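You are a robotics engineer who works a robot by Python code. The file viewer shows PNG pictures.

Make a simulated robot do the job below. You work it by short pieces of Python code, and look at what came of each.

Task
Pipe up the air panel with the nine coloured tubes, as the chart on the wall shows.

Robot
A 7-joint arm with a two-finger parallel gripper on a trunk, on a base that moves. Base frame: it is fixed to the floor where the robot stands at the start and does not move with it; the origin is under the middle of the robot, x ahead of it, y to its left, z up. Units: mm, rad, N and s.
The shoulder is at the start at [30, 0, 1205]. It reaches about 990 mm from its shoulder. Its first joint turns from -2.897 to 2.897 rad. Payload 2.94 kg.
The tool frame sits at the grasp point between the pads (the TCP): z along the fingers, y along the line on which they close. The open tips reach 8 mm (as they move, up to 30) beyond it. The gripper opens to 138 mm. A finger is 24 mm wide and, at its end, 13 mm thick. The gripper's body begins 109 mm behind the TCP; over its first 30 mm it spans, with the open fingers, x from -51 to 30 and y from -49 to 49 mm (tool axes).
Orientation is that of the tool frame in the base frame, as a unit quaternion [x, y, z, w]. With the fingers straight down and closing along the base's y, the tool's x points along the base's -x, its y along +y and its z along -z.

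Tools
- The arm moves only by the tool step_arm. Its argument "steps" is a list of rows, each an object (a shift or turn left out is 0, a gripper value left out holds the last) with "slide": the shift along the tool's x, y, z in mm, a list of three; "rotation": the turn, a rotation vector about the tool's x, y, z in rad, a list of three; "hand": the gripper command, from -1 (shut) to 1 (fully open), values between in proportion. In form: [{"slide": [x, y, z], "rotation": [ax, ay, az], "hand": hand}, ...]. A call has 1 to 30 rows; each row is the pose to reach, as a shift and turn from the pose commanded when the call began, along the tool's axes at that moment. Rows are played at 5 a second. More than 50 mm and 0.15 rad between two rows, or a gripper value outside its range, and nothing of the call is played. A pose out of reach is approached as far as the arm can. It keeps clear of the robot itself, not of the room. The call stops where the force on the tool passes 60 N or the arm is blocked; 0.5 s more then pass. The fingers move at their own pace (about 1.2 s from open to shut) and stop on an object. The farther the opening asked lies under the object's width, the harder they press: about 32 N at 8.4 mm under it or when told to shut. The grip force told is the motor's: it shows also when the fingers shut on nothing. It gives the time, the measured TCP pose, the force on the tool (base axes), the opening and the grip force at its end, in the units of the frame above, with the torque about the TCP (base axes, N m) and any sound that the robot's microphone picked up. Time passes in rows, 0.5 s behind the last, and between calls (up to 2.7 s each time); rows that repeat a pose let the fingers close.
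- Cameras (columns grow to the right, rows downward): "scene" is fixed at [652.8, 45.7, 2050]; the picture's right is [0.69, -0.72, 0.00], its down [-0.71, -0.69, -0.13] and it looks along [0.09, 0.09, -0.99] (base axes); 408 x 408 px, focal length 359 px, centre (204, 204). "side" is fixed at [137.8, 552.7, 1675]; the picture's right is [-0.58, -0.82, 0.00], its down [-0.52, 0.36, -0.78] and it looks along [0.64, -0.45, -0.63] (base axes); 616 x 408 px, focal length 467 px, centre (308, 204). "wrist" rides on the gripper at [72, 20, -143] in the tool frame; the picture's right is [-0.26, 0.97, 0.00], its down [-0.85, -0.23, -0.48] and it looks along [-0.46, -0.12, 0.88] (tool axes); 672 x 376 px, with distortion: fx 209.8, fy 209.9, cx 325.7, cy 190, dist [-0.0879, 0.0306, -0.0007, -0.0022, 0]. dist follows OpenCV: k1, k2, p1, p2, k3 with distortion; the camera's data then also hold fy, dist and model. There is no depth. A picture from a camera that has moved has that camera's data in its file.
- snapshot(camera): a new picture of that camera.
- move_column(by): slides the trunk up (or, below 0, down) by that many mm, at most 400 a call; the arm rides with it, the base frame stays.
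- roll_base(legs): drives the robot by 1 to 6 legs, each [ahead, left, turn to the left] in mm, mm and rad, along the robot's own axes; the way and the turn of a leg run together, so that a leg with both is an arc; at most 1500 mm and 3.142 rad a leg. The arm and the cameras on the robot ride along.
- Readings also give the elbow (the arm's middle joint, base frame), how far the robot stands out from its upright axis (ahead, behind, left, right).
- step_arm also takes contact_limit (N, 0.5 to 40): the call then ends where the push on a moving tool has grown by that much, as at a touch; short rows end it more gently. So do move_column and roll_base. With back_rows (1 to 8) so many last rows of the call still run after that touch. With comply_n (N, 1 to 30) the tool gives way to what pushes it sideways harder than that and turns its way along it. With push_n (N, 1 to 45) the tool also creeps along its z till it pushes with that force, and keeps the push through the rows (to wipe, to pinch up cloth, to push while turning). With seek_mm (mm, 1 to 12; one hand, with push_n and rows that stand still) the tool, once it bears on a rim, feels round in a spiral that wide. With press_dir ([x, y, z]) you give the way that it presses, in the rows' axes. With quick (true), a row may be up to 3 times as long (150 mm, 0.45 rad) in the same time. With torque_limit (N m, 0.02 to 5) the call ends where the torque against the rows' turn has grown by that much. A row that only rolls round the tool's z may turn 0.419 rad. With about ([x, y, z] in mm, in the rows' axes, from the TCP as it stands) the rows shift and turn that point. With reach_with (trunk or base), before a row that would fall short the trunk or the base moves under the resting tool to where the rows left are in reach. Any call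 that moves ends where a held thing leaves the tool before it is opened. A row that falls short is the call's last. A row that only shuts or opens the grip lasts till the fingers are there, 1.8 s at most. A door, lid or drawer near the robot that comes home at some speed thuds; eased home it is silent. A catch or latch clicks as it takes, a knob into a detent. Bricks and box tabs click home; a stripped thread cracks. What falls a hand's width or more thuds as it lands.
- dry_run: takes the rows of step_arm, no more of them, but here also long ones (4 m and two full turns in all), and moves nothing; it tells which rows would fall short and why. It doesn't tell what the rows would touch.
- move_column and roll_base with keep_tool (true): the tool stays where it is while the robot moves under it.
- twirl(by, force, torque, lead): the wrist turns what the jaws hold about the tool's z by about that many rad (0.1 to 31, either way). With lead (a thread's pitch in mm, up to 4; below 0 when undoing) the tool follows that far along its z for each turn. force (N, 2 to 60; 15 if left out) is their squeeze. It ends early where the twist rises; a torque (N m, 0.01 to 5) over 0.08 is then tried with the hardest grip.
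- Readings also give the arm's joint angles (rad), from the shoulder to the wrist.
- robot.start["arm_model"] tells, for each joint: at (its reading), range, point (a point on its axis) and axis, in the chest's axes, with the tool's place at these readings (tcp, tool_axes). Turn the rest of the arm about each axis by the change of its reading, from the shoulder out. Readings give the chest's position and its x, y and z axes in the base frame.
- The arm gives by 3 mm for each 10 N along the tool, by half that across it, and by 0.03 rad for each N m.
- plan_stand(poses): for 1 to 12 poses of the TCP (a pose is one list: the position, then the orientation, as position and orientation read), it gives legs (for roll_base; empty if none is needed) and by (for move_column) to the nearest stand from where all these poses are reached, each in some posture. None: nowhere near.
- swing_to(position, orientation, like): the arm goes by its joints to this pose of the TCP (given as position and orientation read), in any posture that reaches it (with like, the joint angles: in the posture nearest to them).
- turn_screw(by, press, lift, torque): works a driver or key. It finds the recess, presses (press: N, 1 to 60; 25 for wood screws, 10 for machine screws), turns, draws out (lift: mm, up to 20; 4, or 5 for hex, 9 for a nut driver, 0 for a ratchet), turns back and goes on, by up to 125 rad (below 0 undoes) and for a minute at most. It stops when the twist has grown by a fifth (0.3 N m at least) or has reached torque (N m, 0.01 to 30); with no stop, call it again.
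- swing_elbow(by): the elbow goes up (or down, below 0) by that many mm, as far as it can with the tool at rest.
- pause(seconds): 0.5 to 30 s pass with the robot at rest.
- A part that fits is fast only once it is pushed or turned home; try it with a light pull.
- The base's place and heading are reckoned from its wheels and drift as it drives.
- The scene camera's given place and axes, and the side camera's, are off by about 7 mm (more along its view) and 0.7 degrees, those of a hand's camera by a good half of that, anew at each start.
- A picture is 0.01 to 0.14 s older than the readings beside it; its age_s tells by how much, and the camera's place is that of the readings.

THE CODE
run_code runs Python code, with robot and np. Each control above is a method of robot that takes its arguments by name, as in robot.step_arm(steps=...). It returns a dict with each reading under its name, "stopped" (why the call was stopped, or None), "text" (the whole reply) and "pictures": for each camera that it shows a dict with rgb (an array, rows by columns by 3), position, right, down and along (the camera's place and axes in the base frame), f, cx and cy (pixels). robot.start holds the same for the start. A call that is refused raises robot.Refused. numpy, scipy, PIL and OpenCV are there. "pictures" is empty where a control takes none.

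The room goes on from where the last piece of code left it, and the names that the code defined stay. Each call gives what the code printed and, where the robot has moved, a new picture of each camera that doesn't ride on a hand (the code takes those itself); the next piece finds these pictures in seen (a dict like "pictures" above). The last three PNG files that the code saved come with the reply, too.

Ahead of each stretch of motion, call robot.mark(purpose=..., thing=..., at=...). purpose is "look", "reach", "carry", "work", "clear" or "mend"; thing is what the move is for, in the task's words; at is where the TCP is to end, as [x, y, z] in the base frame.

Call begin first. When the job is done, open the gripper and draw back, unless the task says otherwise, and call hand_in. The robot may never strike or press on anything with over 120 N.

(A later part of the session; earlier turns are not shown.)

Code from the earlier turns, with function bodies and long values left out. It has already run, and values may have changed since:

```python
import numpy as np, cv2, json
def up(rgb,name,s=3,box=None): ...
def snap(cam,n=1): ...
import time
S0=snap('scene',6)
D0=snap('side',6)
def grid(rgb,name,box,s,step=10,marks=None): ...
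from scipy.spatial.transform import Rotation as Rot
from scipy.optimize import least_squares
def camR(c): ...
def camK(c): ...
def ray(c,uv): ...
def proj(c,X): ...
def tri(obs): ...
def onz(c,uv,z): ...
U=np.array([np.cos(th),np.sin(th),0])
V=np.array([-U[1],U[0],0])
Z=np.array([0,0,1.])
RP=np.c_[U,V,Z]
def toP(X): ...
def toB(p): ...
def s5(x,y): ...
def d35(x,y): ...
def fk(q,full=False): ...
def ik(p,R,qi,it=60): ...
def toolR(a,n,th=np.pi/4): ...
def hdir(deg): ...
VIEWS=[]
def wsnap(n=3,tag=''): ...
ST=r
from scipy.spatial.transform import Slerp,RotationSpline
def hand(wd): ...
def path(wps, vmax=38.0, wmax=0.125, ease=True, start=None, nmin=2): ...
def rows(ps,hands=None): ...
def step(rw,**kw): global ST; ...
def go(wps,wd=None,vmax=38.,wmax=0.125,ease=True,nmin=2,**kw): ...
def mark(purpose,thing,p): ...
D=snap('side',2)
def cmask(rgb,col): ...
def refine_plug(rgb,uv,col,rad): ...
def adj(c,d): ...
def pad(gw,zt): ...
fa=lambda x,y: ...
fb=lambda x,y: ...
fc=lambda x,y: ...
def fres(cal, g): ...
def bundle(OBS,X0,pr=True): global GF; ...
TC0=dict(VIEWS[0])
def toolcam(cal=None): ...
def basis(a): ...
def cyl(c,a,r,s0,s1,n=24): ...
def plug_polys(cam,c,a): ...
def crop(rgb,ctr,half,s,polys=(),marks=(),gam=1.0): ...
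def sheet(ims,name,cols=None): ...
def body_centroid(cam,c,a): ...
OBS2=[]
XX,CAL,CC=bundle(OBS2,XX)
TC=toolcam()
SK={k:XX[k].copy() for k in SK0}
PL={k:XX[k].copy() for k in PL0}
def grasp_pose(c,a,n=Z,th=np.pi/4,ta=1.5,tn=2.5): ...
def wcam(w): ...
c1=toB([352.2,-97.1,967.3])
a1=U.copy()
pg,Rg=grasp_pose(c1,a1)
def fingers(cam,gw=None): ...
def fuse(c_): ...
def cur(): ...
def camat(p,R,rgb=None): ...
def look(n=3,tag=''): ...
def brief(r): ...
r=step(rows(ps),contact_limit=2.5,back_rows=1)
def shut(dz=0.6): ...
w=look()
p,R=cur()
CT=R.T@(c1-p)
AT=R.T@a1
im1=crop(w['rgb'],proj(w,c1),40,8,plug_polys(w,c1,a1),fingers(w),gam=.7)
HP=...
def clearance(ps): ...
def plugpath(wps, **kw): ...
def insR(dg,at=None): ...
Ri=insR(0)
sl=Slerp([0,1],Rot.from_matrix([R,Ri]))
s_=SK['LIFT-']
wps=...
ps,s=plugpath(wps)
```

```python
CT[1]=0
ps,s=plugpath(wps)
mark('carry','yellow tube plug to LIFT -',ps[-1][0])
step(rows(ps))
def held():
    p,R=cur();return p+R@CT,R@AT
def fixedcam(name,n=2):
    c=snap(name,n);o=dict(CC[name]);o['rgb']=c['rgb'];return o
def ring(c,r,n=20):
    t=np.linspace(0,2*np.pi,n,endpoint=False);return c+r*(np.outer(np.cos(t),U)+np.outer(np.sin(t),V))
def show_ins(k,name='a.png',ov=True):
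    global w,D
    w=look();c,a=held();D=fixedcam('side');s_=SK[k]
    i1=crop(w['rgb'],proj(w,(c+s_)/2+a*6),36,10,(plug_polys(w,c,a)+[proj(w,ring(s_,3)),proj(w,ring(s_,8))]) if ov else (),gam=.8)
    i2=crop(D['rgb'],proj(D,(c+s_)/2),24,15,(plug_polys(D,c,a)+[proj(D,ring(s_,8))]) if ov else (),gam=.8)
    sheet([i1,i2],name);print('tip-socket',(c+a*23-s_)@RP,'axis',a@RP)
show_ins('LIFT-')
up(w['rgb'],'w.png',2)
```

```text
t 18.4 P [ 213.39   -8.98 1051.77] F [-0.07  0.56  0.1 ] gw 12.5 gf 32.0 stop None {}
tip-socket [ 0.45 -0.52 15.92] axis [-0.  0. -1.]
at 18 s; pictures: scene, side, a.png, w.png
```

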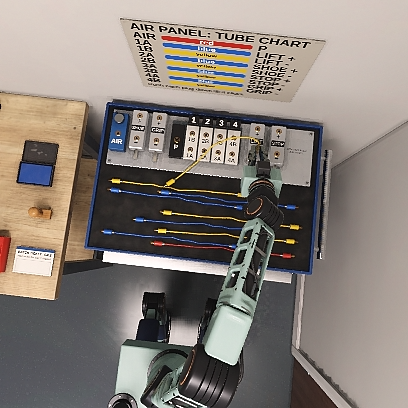

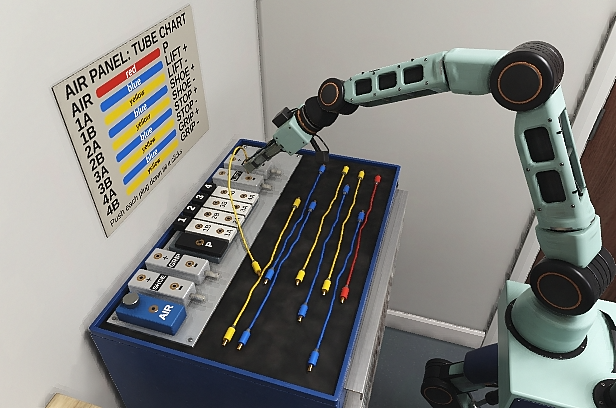

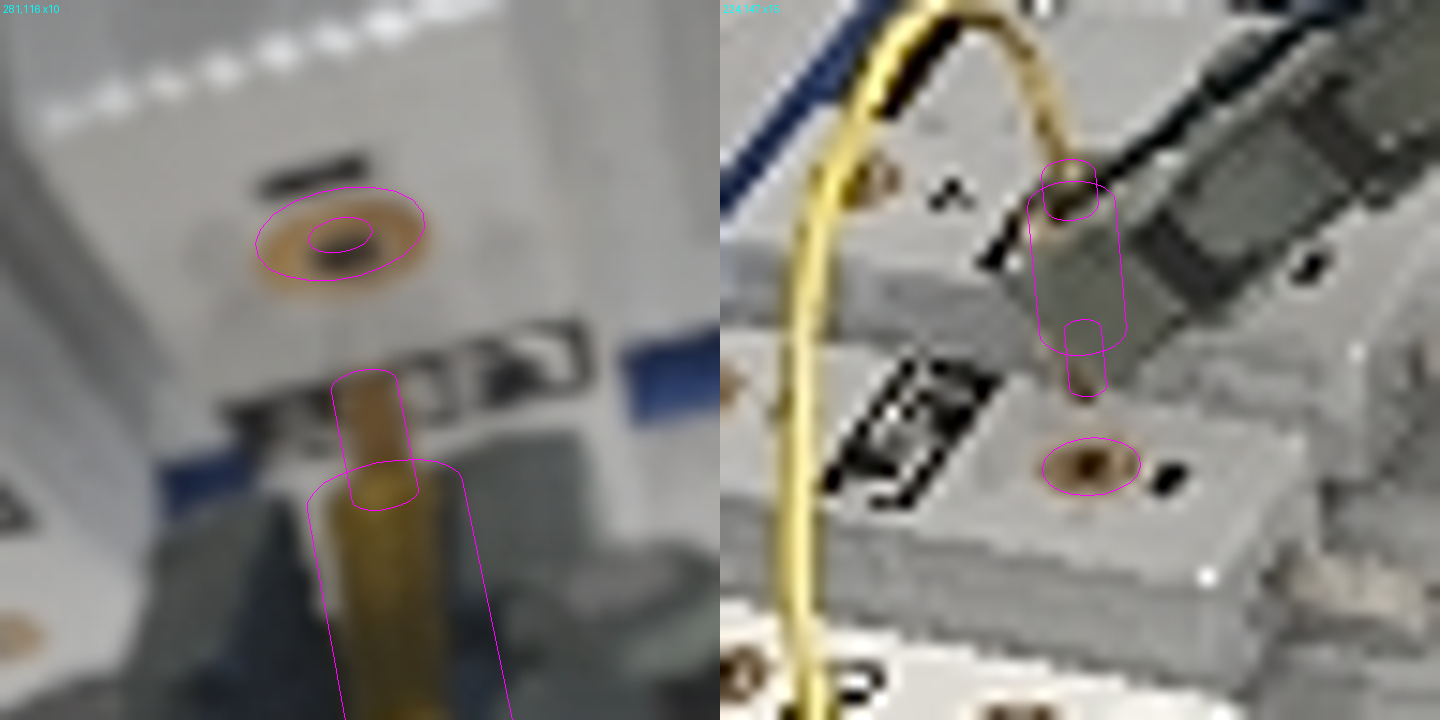

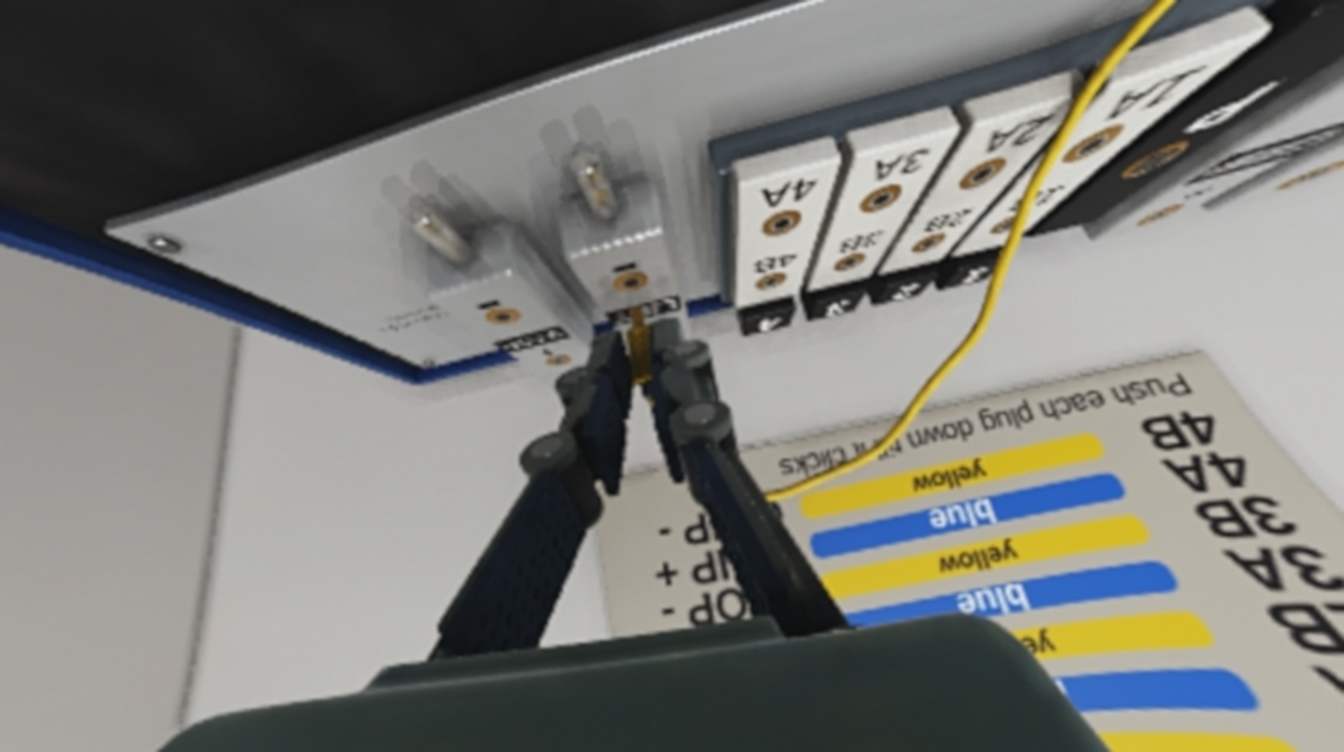

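```python
def find_socket(cam,X,rgb=None,ret=False):
    # ring centre on the socket plane, by matching an annulus in a rectified picture
    rgb=cam['rgb'] if rgb is None else rgb
    g=np.arange(-16,16.01,0.25);uu,vv=np.meshgrid(g,g);Pw=X+uu.reshape(-1,1)*U+vv.reshape(-1,1)*V
    uv=proj(cam,Pw).astype(np.float32).reshape(len(g),len(g),2)
    f=rgb.astype(np.float32);m=(f[...,0]-f[...,2])/(f.sum(2)/3+25);m=m*np.clip((0.95-(f[...,1]-f[...,2])/(f[...,0]-f[...,2]+1e-3))/0.15,0,1)
    im=cv2.remap(np.clip(m,0,None).astype(np.float32),uv[...,0],uv[...,1],cv2.INTER_CUBIC)
    k=np.arange(-11,11.01,0.25);rr=np.hypot(*np.meshgrid(k,k));T=cv2.GaussianBlur(((rr<8.2)&(rr>3)).astype(np.float32),(0,0),4)
    sc=cv2.matchTemplate(im,T,cv2.TM_CCOEFF_NORMED);j,i=np.unravel_index(sc.argmax(),sc.shape)
    Xn=X+(i*0.25-5)*U+(j*0.25-5)*V
    return Xn,float(sc.max())
def visible(cam,X):
    Y=(X-cam['position'])@camR(cam).T
    if Y[2]<30 or abs(Y[0]/Y[2])>1.5 or abs(Y[1]/Y[2])>0.9: return False
    uv=proj(cam,X);return 12<uv[0]<660 and 8<uv[1]<305
def add_sockets(i,cam,skip=(),thr=0.75,maxd=330):
    for k in SK:
        if k in skip or not visible(cam,SK[k]) or np.linalg.norm(SK[k]-cam['position'])>maxd: continue
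        Xn,sc=find_socket(cam,SK[k]);print(k,(Xn-SK[k])@RP,round(sc,2),end=' | ')
        if sc>thr: OBS2.append((i,k,proj(cam,Xn)))
    print()
add_sockets(len(VIEWS)-1,w)
def fv(i):
    v=VIEWS[i]
    if 'fp' in v and not v.get('done'):
        v['position']=v['fp']+v['fR']@TC0['position']
        for k in('right','down','along'): v[k]=v['fR']@TC0[k]
        v['done']=True
for i,v in enumerate(VIEWS):
    if 'fp' not in v:
        Rt=camR(v).T@camR(TC0);v['fp']=(v['position']-Rt@TC0['position']+v['tcp'])/2;v['fR']=Rot.from_matrix([Rt,v['R']]).mean().as_matrix()
    fv(i)
XX,CAL,CC=bundle(OBS2,XX);TC=toolcam();print(TC['position'])
for k in SK: SK[k]=XX[k].copy();print(k,toP(SK[k]),end='; ')
print(toP(XX['Y1R']))
show_ins('LIFT-')
```

```text
P [-1.25  0.75  0.  ] 0.71 | 1B [-4.    3.75  0.  ] 0.39 | 2B [-2.    2.75  0.  ] 0.81 | 3B [-1.5   3.25  0.  ] 0.82 | 4B [-1.    2.75  0.  ] 0.83 | 1A [-2.75  2.25  0.  ] 0.77 | 2A [-1.75  2.5   0.  ] 0.86 | 3A [-1.25  2.75  0.  ] 0.89 | 4A [-1.    2.25  0.  ] 0.9 | LIFT+ [ 5. -5.  0.] 0.17 | LIFT- [0.25 2.75 0.  ] 0.93 | STOP+ [0.75 2.75 0.  ] 0.84 | STOP- [1.25 3.25 0.  ] 0.9 | 
wrist [ 5.01 -2.52  5.48  3.42  5.8   4.09] +- [0.25 0.54 0.68 1.82 1.18 1.27]
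scene [ 13.02  -3.22   5.95   5.66  -3.   -10.76] side [ -7.48  -3.4   13.46   4.16 -15.81  -8.89]
finger [  6.83  28.01  27.49  12.45  14.27 -35.58  12.94  14.86 -75.9   11.49] [ 0.67  0.39  0.77  0.02  1.96 -0.41  1.    0.32 -0.05 -0.88 -1.48 -0.11  1.83  0.47 -0.25  0.45  1.01 -0.14 -0.28  0.29 -0.41 -0.99 -0.07 -0.09  0.49 -0.07
 -1.21  0.97 -0.01 -2.82 -1.85  0.4  -1.7  -0.48 -0.75  1.38 -1.17 -1.03]
[[-0.09 -0.18 -0.39  0.63  0.65  0.21]
 [-0.06  0.49  0.04  0.75  0.49 -0.91]
 [ 0.02 -0.05  0.33 -0.96  0.54  1.01]
 [ 0.04  0.07 -0.25  0.59  0.1   0.39]
 [ 0.03 -0.3   0.06 -0.29  0.   -0.12]]
0 rms 0.2; 1 rms 0.18; 2 rms 0.14; 3 rms 0.08; 7 rms 0.08; scene rms 0.13; side rms 0.13; 
[  71.54   24.77 -136.98]
AIR [-204.11   27.64  996.24]; SHOE+ [-145.51   88.56  996.21]; SHOE- [-146.51   17.88  996.22]; GRIP+ [-85.78  87.95 996.12]; GRIP- [-87.38  16.94 996.2 ]; P [-25.52  26.07 996.2 ]; 1B [ 18.67  50.53 996.26]; 2B [ 60.14  50.23 996.27]; 3B [102.26  49.48 996.29]; 4B [144.44  48.86 996.26]; 1A [ 17.44   0.35 996.31]; 2A [ 59.54   0.13 996.22]; 3A [101.85  -0.7  996.26]; 4A [143.82  -1.05 996.26]; LIFT+ [213.56  84.65 996.24]; LIFT- [212.58  13.7  996.18]; STOP+ [278.2   83.62 996.18]; STOP- [276.82  12.41 996.17]; [351.52 -97.   968.28]
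tip-socket [ 0.71 -0.25 14.69] axis [-0.  0. -1.]
at 18 s; pictures: a.png
```

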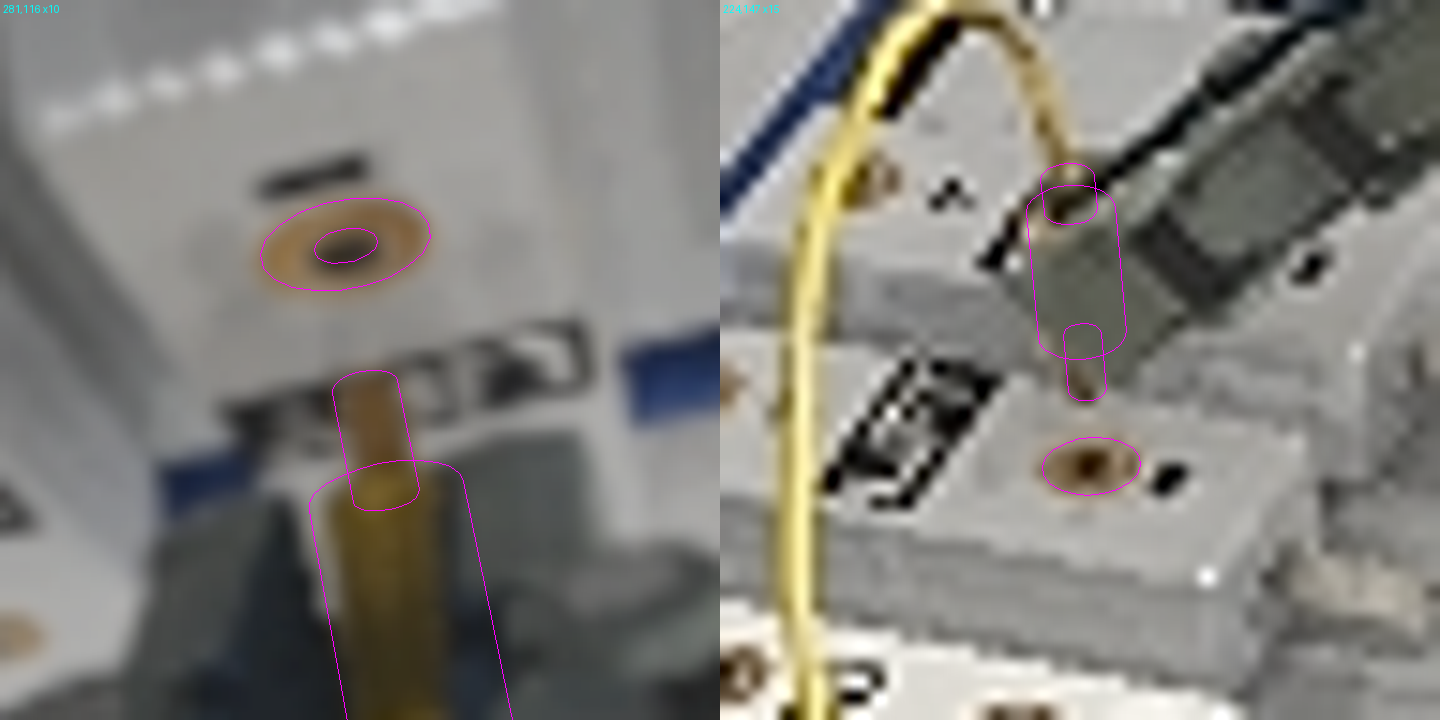

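```python
def tip_pose(k,h,R,off=np.zeros(3)):
    return (SK[k]+off+Z*h-R@(CT+AT*23),R)
mark('work','yellow tube plug into LIFT -',tip_pose('LIFT-',-11,Ri)[0])
r=step(rows([tip_pose('LIFT-',h,Ri) for h in(10,5,2,0,-2,-4,-6,-8,-10,-12)]),contact_limit=8)
print(r['text'])
show_ins('LIFT-')
```

```text
t 21.1 P [ 212.29   -9.28 1030.25] F [-0.28 -1.68  2.  ] gw 12.5 gf 32.2 stop stopped in row 10: the force on the tool changed by as much as was asked; the commanded pose now lies on the row's line, as far along as the tool got {'stopped in row 10': "the force on the tool changed by as much as was asked; the commanded pose now lies on the row's line, as far along as the tool got"}
time: 21.1
position: [961.5, 109.3, 1030.9]
orientation: [-0.298, 0.873, 0.125, 0.367]
contact_force: [-1.5, -0.8, 2.0]
wrist_torque: [-0.06, 0.05, 0.02]
grip_width: 12.5
grip_force: 32.2
joint angles: [0.559, 0.454, 0.265, 1.649, 0.466, 0.333, -0.761]
elbow: [510.1, -130.1, 1366.2]
joints allow a turn about the tool's z of: [4.189, -3.491]
trunk travel left (down, up): [-275.0, 179.0]
robot x, y, heading: [299.0, -173.2, 0.644]
stands out: [727.0, 283.0, 283.0, 283.0]
chest position: [299.1, -170.5, 1054.8]
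chest axes: [[0.799, 0.6014, 0.0004], [-0.6014, 0.799, 0.0], [-0.0004, -0.0002, 1.0]]
stopped in row 10: the force on the tool changed by as much as was asked; the commanded pose now lies on the row's line, as far along as the tool got
tip-socket [-0.29 -0.29 -6.68] axis [ 0.    0.01 -1.  ]
at 21 s; pictures: scene, side, a.png
```

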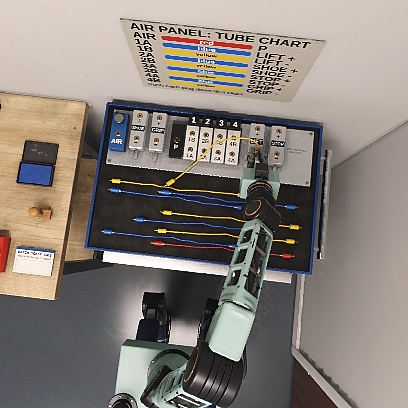

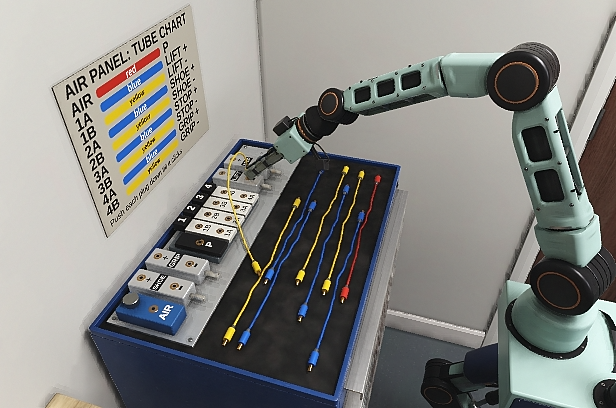

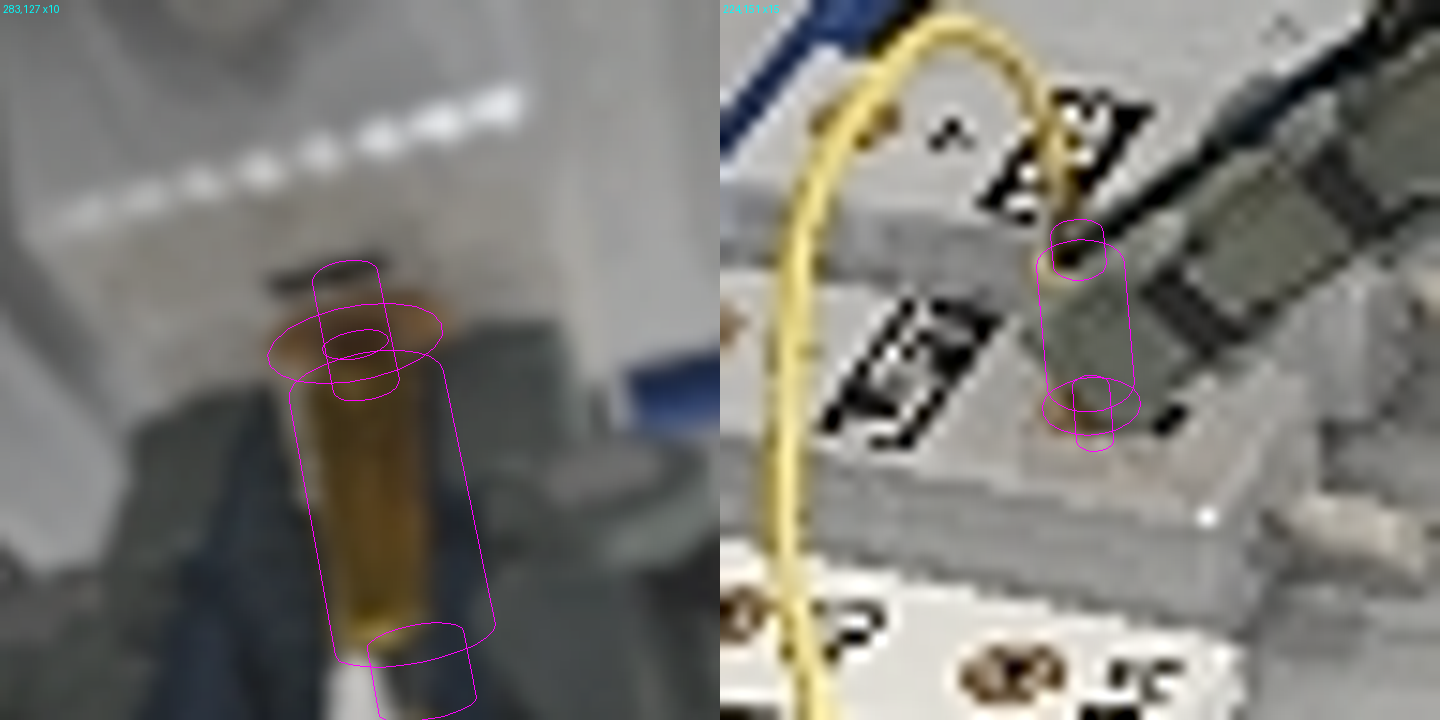

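```python
p,R=cur()
r=step(rows([(p-Z*h,R) for h in(1.5,3,4.5,6,7,8,9,10)]),contact_limit=20)
print(r['text'])
show_ins('LIFT-',ov=False)
```

```text
t 22.9 P [ 213.4    -8.18 1030.36] F [-0.79 -3.17 13.5 ] gw 12.5 gf 31.7 stop None {}
time: 22.9
position: [964.3, 108.2, 1030.4]
orientation: [-0.296, 0.871, 0.125, 0.371]
contact_force: [-3.0, -1.3, 13.5]
wrist_torque: [0.1, -0.16, 0.02]
grip_width: 12.5
grip_force: 31.7
joint angles: [0.567, 0.457, 0.279, 1.656, 0.475, 0.316, -0.771]
elbow: [512.5, -128.5, 1363.0]
joints allow a turn about the tool's z of: [4.189, -3.491]
trunk travel left (down, up): [-275.0, 179.0]
robot x, y, heading: [298.9, -173.2, 0.644]
stands out: [726.0, 283.0, 283.0, 283.0]
chest position: [298.9, -171.2, 1055.7]
chest axes: [[0.7989, 0.6014, 0.0018], [-0.6014, 0.7989, -0.0004], [-0.0017, -0.0008, 1.0]]
tip-socket [ 0.95  1.2  -6.36] axis [ 0.01  0.02 -1.  ]
at 23 s; pictures: scene, side, a.png
```

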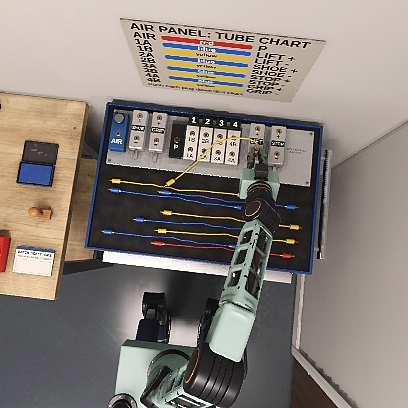

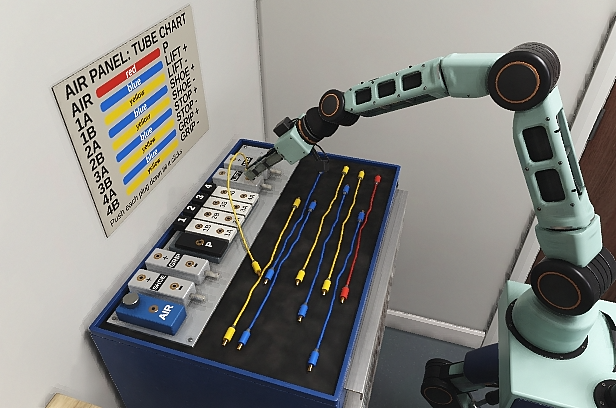

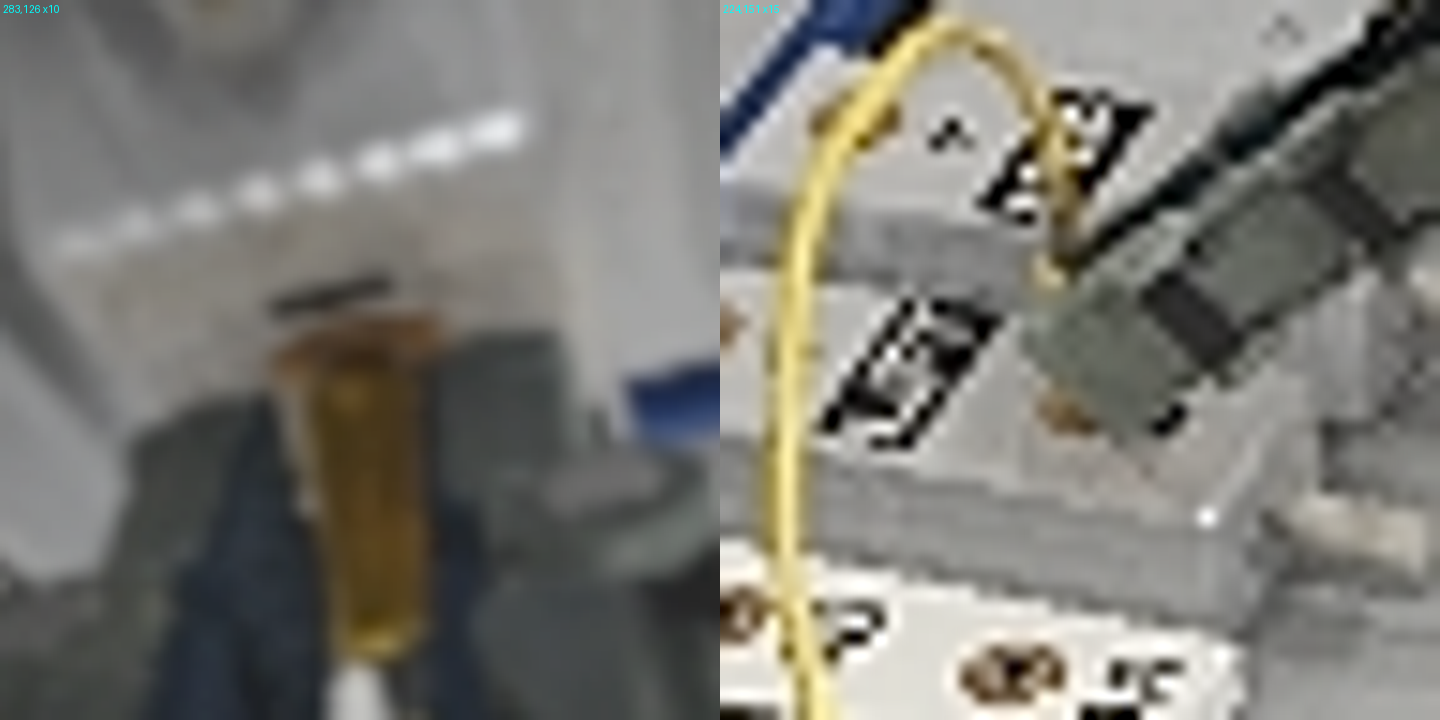

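```python
p,R=cur()
r=step(rows([(p-Z*h-V*h*0.15-U*h*0.05,R) for h in(1.5,3,4.5,6,7,8,9,10)]),contact_limit=15)
print(r['text'])
show_ins('LIFT-',ov=False)
```

```text
t 24.7 P [ 212.12   -8.75 1025.4 ] F [ 1.55 -1.43 20.9 ] gw 12.5 gf 31.5 stop None {'heard': 'snap'}
time: 24.7
position: [962.9, 108.8, 1024.9]
orientation: [-0.294, 0.869, 0.124, 0.378]
contact_force: [-0.2, -2.1, 20.9]
wrist_torque: [0.26, -0.35, -0.02]
grip_width: 12.5
grip_force: 31.5
joint angles: [0.59, 0.464, 0.309, 1.677, 0.49, 0.276, -0.798]
elbow: [515.9, -131.6, 1364.3]
joints allow a turn about the tool's z of: [4.363, -3.491]
trunk travel left (down, up): [-275.0, 179.0]
robot x, y, heading: [299.0, -173.2, 0.644]
stands out: [726.0, 283.0, 283.0, 283.0]
chest position: [298.4, -171.6, 1055.8]
chest axes: [[0.799, 0.6014, 0.0027], [-0.6014, 0.799, -0.0004], [-0.0024, -0.0013, 1.0]]
heard: snap
tip-socket [ -0.06   1.2  -10.98] axis [ 0.01  0.03 -1.  ]
at 25 s; pictures: scene, side, a.png
```

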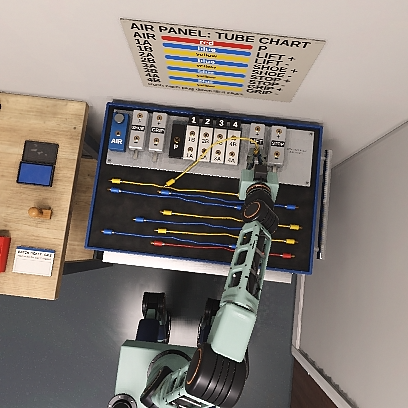

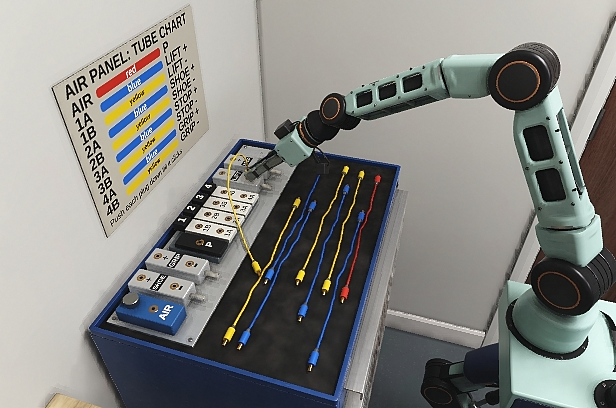

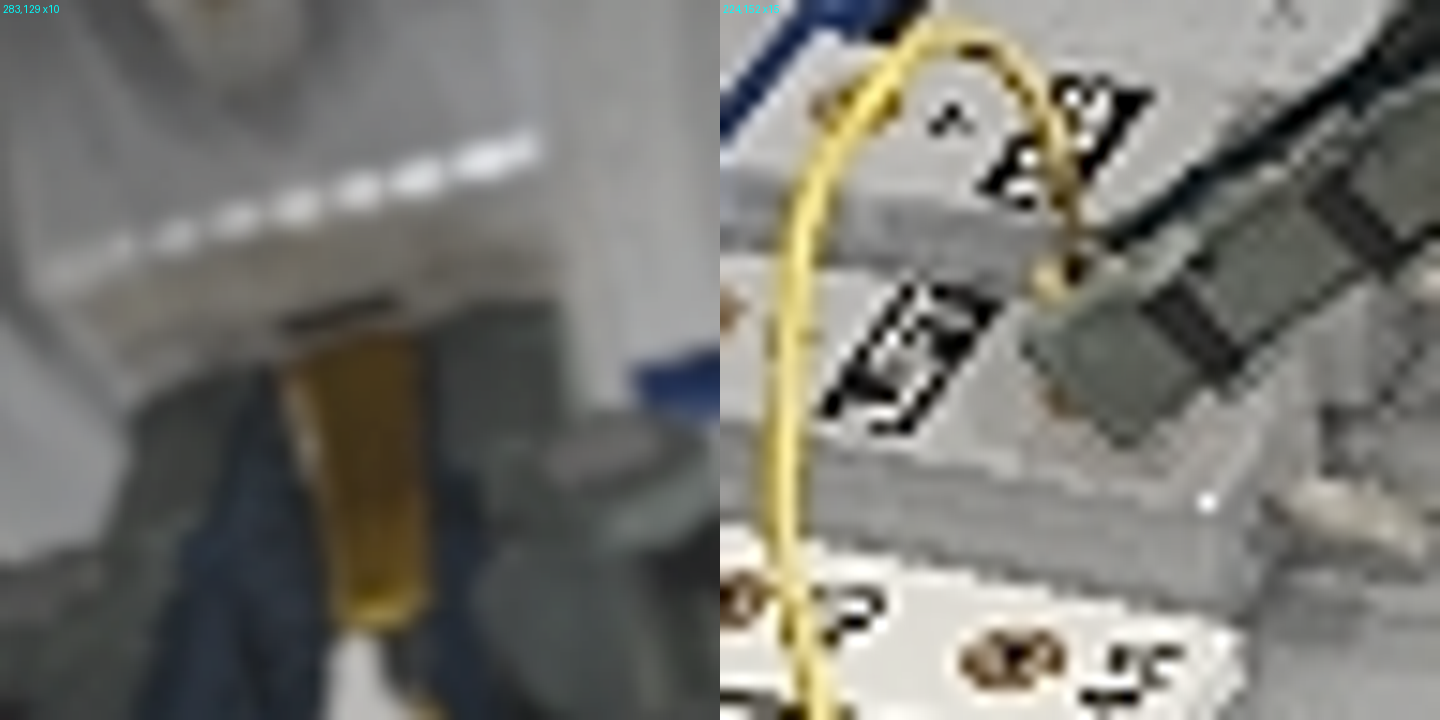

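```python
p,R=cur()
r=step(rows([(p+Z*h+V*h*0.06,R) for h in(6,12,17,20,21.5,21.5)]))
print(r['text'])
show_ins('LIFT-',ov=False)
```

```text
t 26.0 P [ 213.07   -8.16 1027.4 ] F [ 1.74  0.3  -9.  ] gw 12.5 gf 31.9 stop None {}
time: 26.0
position: [964.0, 109.6, 1027.2]
orientation: [-0.297, 0.877, 0.122, 0.358]
contact_force: [1.3, -1.2, -9.0]
wrist_torque: [-0.17, 0.2, -0.02]
grip_width: 12.5
grip_force: 31.9
joint angles: [0.541, 0.459, 0.246, 1.639, 0.45, 0.353, -0.738]
elbow: [513.3, -125.3, 1365.1]
joints allow a turn about the tool's z of: [4.189, -3.491]
trunk travel left (down, up): [-275.0, 179.0]
robot x, y, heading: [299.0, -173.2, 0.644]
stands out: [727.0, 283.0, 283.0, 283.0]
chest position: [301.1, -172.0, 1054.7]
chest axes: [[0.7989, 0.6014, -0.0012], [-0.6014, 0.7989, 0.0004], [0.0012, 0.0004, 1.0]]
tip-socket [ 0.45  0.06 -9.95] axis [ 0.   -0.01 -1.  ]
at 26 s; pictures: scene, side, a.png
```

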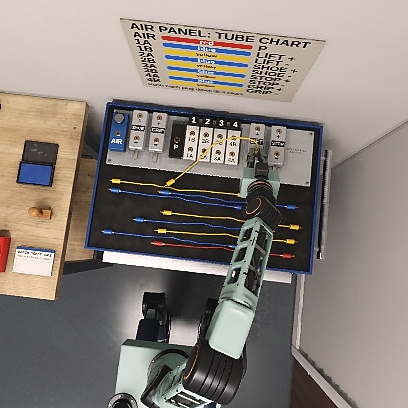

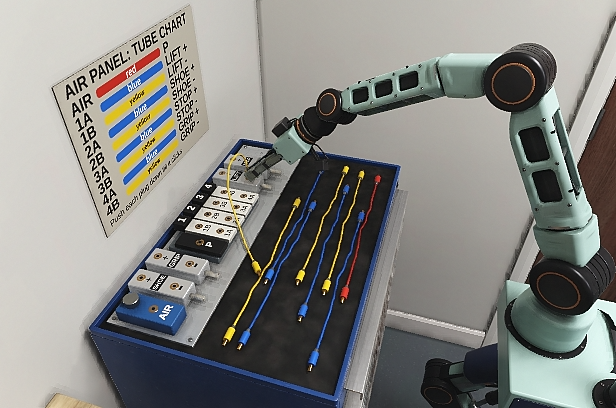

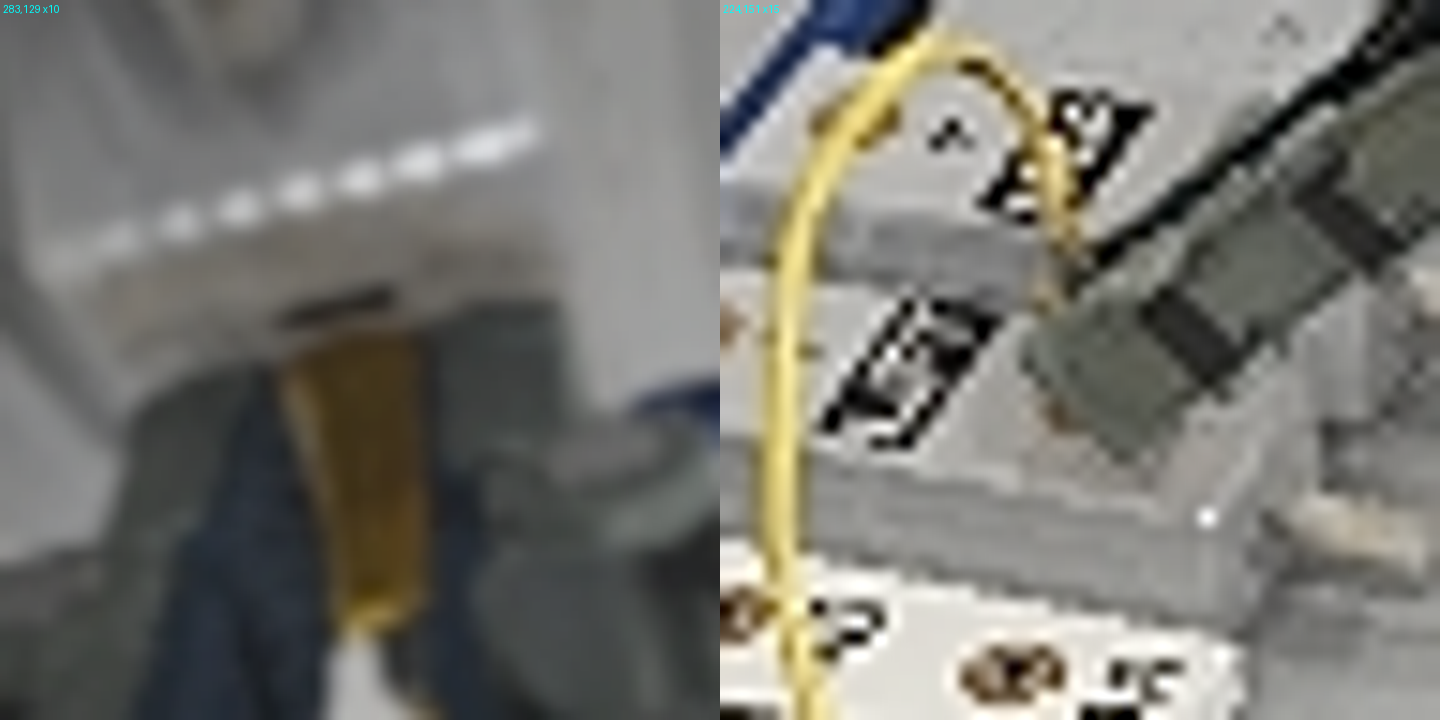

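```python
def show_at(X,name='a.png',c=None,a=None,half=22):
    global S,D
    S=fixedcam('scene');D=fixedcam('side')
    f=lambda cam:(plug_polys(cam,c,a) if c is not None else ())
    sheet([crop(S['rgb'],proj(S,X),half,15,f(S),gam=.8),crop(D['rgb'],proj(D,X),half,15,f(D),gam=.8)],name)
show_at(PL['Y1L'])
def overview(name='o.png'):
    global S,D
    S=fixedcam('scene');D=fixedcam('side')
    sheet([crop(S['rgb'],(205,175),(120,100),4,gam=.85),crop(D['rgb'],(250,245),(150,133),3,gam=.85)],name)
overview()
```

```text
at 26 s; pictures: a.png, o.png
```

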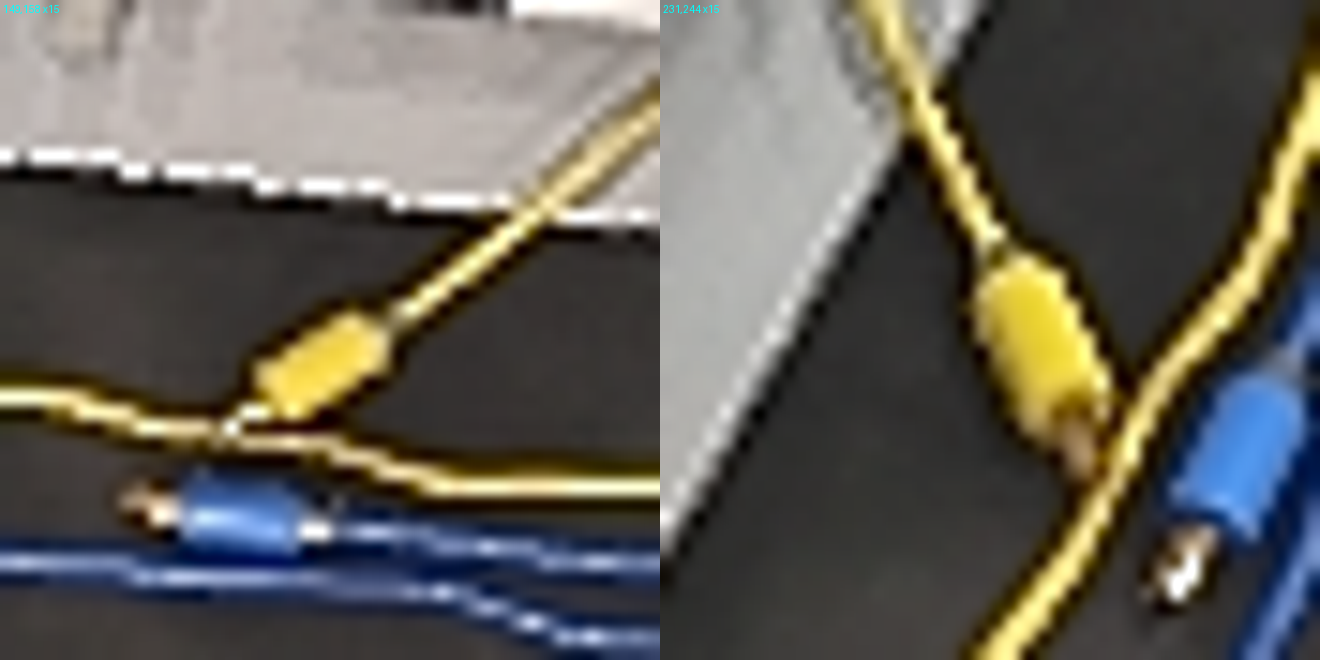

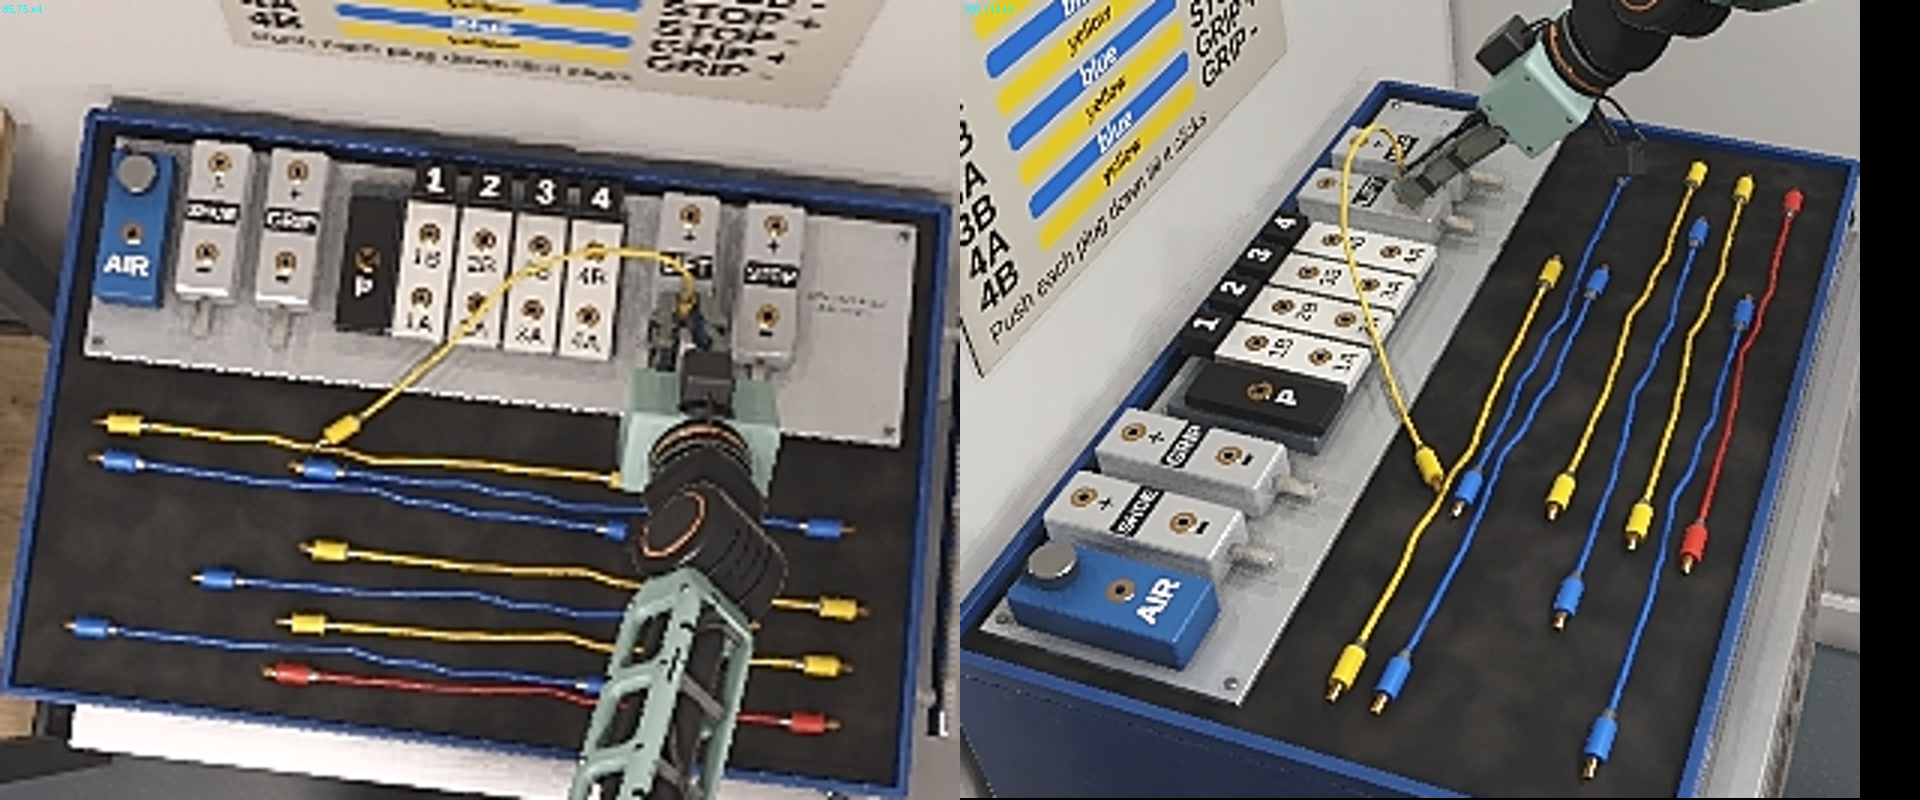

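```python
from scipy.special import erf
def sdf(poly,px):
    e=np.roll(poly,-1,0)-poly;L=np.linalg.norm(e,axis=1);ok=L>1e-4;n=np.c_[e[:,1],-e[:,0]][ok]/L[ok,None];p=poly[ok]
    if ((p-p.mean(0))*n).sum()<0:n=-n
    return (px@n.T-(p*n).sum(1)).max(1)
def parts(cam,c,a):
    out=[]
    for r,s0,s1 in[(3.0,12,23),(6.8,-12,12),(4.2,-18,-12),(2.5,-32,-18)]:
        q=proj(cam,cyl(c,a,r,s0,s1,16));idx=cv2.convexHull(q.astype(np.float32),returnPoints=False).ravel();out.append(q[idx])
    return out
def avec(az,el): return np.cos(el)*(np.cos(az)*U+np.sin(az)*V)+np.sin(el)*Z
def azel(a): return np.arctan2(a@V,a@U),np.arcsin(a@Z/np.linalg.norm(a))
def finger_mask(cam,px):
    if 'tcp' not in cam: return np.ones(len(px),bool)
    m=np.ones(len(px),bool);gw=cam.get('gw',ST['grip_width'])
    for s in(-1,1):
        for (z0,z1,t) in[(0,29,14),(-60,5,25)]:
            q=proj(cam,cam['tcp']+np.array([[x,s*(gw/2+y),z] for x in(-13,13) for y in(0,t) for z in(z0,z1)])@cam['R'].T)
            m&=sdf(cv2.convexHull(q.astype(np.float32)).reshape(-1,2).astype(float),px)>1.5
    return m
def fit_plug(cams,c,a,rest=None,zsig=0.5,el_prior=None,iters=2,pr=True):
    # rest: height of the surface the plug rests on (a prior)
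    x=np.r_[c,azel(a)]
    for it in range(iters):
        data=[]
        for cam in cams:
            pl=parts(cam,x[:3],avec(*x[3:5]));al=np.vstack(pl);lo=np.floor(al.min(0)-4).astype(int);hi=np.ceil(al.max(0)+4).astype(int)
            H,W=cam['rgb'].shape[:2];lo=np.maximum(lo,0);hi=np.minimum(hi,[W-1,H-1])
            xs,ys=np.meshgrid(np.arange(lo[0],hi[0]+1),np.arange(lo[1],hi[1]+1));px=np.c_[xs.ravel(),ys.ravel()].astype(float)
            wr='tcp' in cam;mg=3.0 if wr else 1.8
            m=np.min([sdf(p,px) for p in pl],0)<mg
            e0,e1=proj(cam,x[:3]-avec(*x[3:5])*np.array([[29],[0]]));m&=(px-e0)@(e1-e0)>0
            m&=finger_mask(cam,px);px=px[m]
            f=cam['rgb'][px[:,1].astype(int),px[:,0].astype(int)].astype(float);f=f/(f.sum(1,keepdims=True)+90)
            data.append((cam,px,f,wr))
        def res(y):
            c_,a_=y[:3],avec(*y[3:5]);out=[]
            for j,(cam,px,f,wr) in enumerate(data):
                pl=parts(cam,c_,a_);order=[3,2,1,0] if (cam['position']-c_)@a_>0 else [0,1,2,3]
                A=np.zeros((len(px),5));A[:,4]=1
                for k in order:
                    al=0.5*(1-erf((sdf(pl[k],px)-y[5+j])/(1.3 if wr else 0.8)));A*=(1-al)[:,None];A[:,k]+=al
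                co=np.linalg.solve(A.T@A+1e-3*np.eye(5),A.T@f);out.append(((A@co-f)/(0.05 if wr else 0.035)).ravel())
            out.append(y[5:]/0.4)
            if rest is not None:
                e=abs(y[4]);low=min(c_[2]-12*np.sin(e)-7*np.cos(e),c_[2]+23*np.sin(y[4])-2*np.cos(e));out.append([(low-rest)/zsig])
            if el_prior is not None: out.append([(y[4]-el_prior[0])/el_prior[1]])
            return np.concatenate(out)
        s=least_squares(res,np.r_[x,np.zeros(len(cams))+.2],loss='soft_l1',x_scale=[1,1,1,.03,.03]+[.3]*len(cams),max_nfev=25,diff_step=None)
        x=s.x[:5]
    if pr: print('plug',toP(x[:3]),'az,el',np.degrees(x[3:5]),'dil',s.x[5:])
    return x[:3],avec(*x[3:5])
def px(x0,y0,s,x,y): return np.array([x0+x/s-.5,y0+y/s-.5])
cA,e=tri([(S,px(142,158,15,322,367)),(D,px(231,244,15,1040-660,345))]);print(toP(cA),e)
tA,e=tri([(S,px(142,158,15,222,433)),(D,px(231,244,15,1085-660,475))]);print(toP(tA),e)
MAT=961.0
t=time.time();c1,a1=fit_plug([S,D],cA,(tA-cA)/np.linalg.norm(tA-cA));print(time.time()-t)
c1,a1=fit_plug([S,D],c1,a1,rest=MAT)
show_at(c1,c=c1,a=a1)
for k in['Y2L','B3L','Y3R','RL']: fit_plug([S0|{kk:CC['scene'][kk] for kk in('position','right','down','along')},D0|{kk:CC['side'][kk] for kk in('position','right','down','along')}],XX[k],U if k[-1]=='R' else -U);print('   ',toP(XX[k]))
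```

```text
[ -51.22 -107.46  989.06] [np.float64(1.0519665266104927), np.float64(1.0519665266106741)]
[ -69.8  -121.72  987.87] [np.float64(0.2351209328223728), np.float64(0.2351209328224327)]
plug [ -66.53 -116.86 1004.62] az,el [-137.35   -7.08] dil [ 1.62 -0.36]
2.1746346950531006
plug [ -62.93 -115.89  998.46] az,el [-139.21    0.06] dil [ 1.64 -0.13]
plug [-197.83 -113.16  967.83] az,el [-179.22    5.54] dil [-0.27 -0.17]
    [-198.04 -112.8   968.26]
plug [-111.93 -223.19  967.24] az,el [-179.1     3.27] dil [ 0.09 -0.15]
    [-112.   -222.94  968.41]
plug [ 352.73 -197.53  966.89] az,el [-0.81 -0.26] dil [-0.16 -0.19]
    [ 351.4  -197.46  968.32]
plug [ -48.56 -287.98  968.02] az,el [-179.69    5.19] dil [ 0.04 -0.18]
    [ -48.34 -287.18  968.31]
at 26 s; pictures: a.png
```

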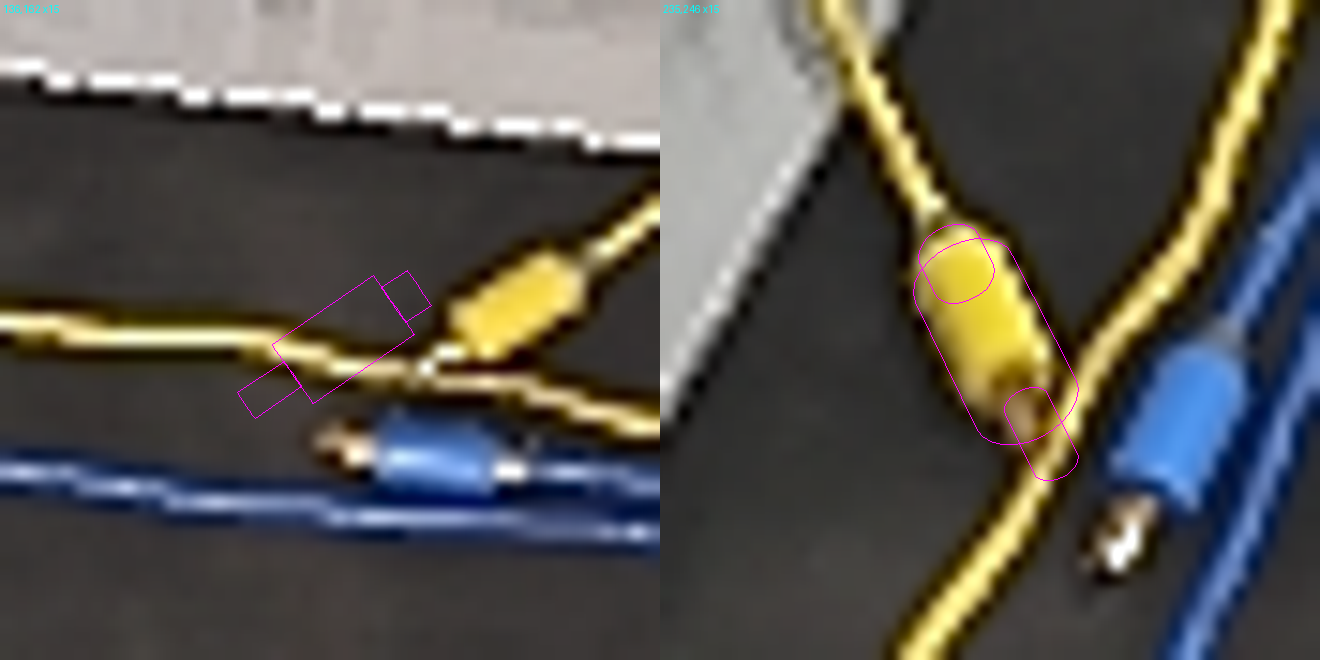

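```python
def blobs(cam,col,z=969.):
    m=cmask(cam['rgb'],col);s=4;m=cv2.resize(m,None,fx=s,fy=s,interpolation=cv2.INTER_CUBIC)
    b=(m>{'Y':45,'B':50,'R':40}[col]).astype(np.uint8);o=cv2.morphologyEx(b,cv2.MORPH_OPEN,cv2.getStructuringElement(cv2.MORPH_ELLIPSE,(13,13)))
    n,lab,st,ce=cv2.connectedComponentsWithStats(o);out=[]
    for i in range(1,n):
        uv=(ce[i]+.5)/s-.5;X=onz(cam,uv,z);q=toP(X)
        if -290<q[0]<430 and -340<q[1]<130 and st[i,4]<1600:
            ys,xs=np.nonzero(lab==i);ev,evec=np.linalg.eigh(np.cov(xs,ys));d=onz(cam,uv+evec[:,1]*3,z)-X;out.append((X,d/np.linalg.norm(d),uv))
    return out
def near(cam,col,uvp):
    bl=blobs(cam,col);return min(bl,key=lambda b:np.linalg.norm(toP(b[0])[:2]-uvp))
X,d,uv=near(S,'Y',[-35,-100]);print(toP(X),d@RP)
if d@U>0:d=-d
c1,a1=fit_plug([S,D],X,d-0.2*Z)
c1,a1=fit_plug([S,D],c1,a1,rest=MAT)
show_at(c1,c=c1,a=a1)
```

```text
[ -33.09 -100.66  969.  ] [-0.77 -0.64  0.  ]
plug [ -34.66 -101.84  967.04] az,el [-139.33   -0.  ] dil [-0.09 -0.08]
plug [ -34.76 -101.91  967.2 ] az,el [-139.47   -0.03] dil [-0.08 -0.09]
at 26 s; pictures: a.png
```

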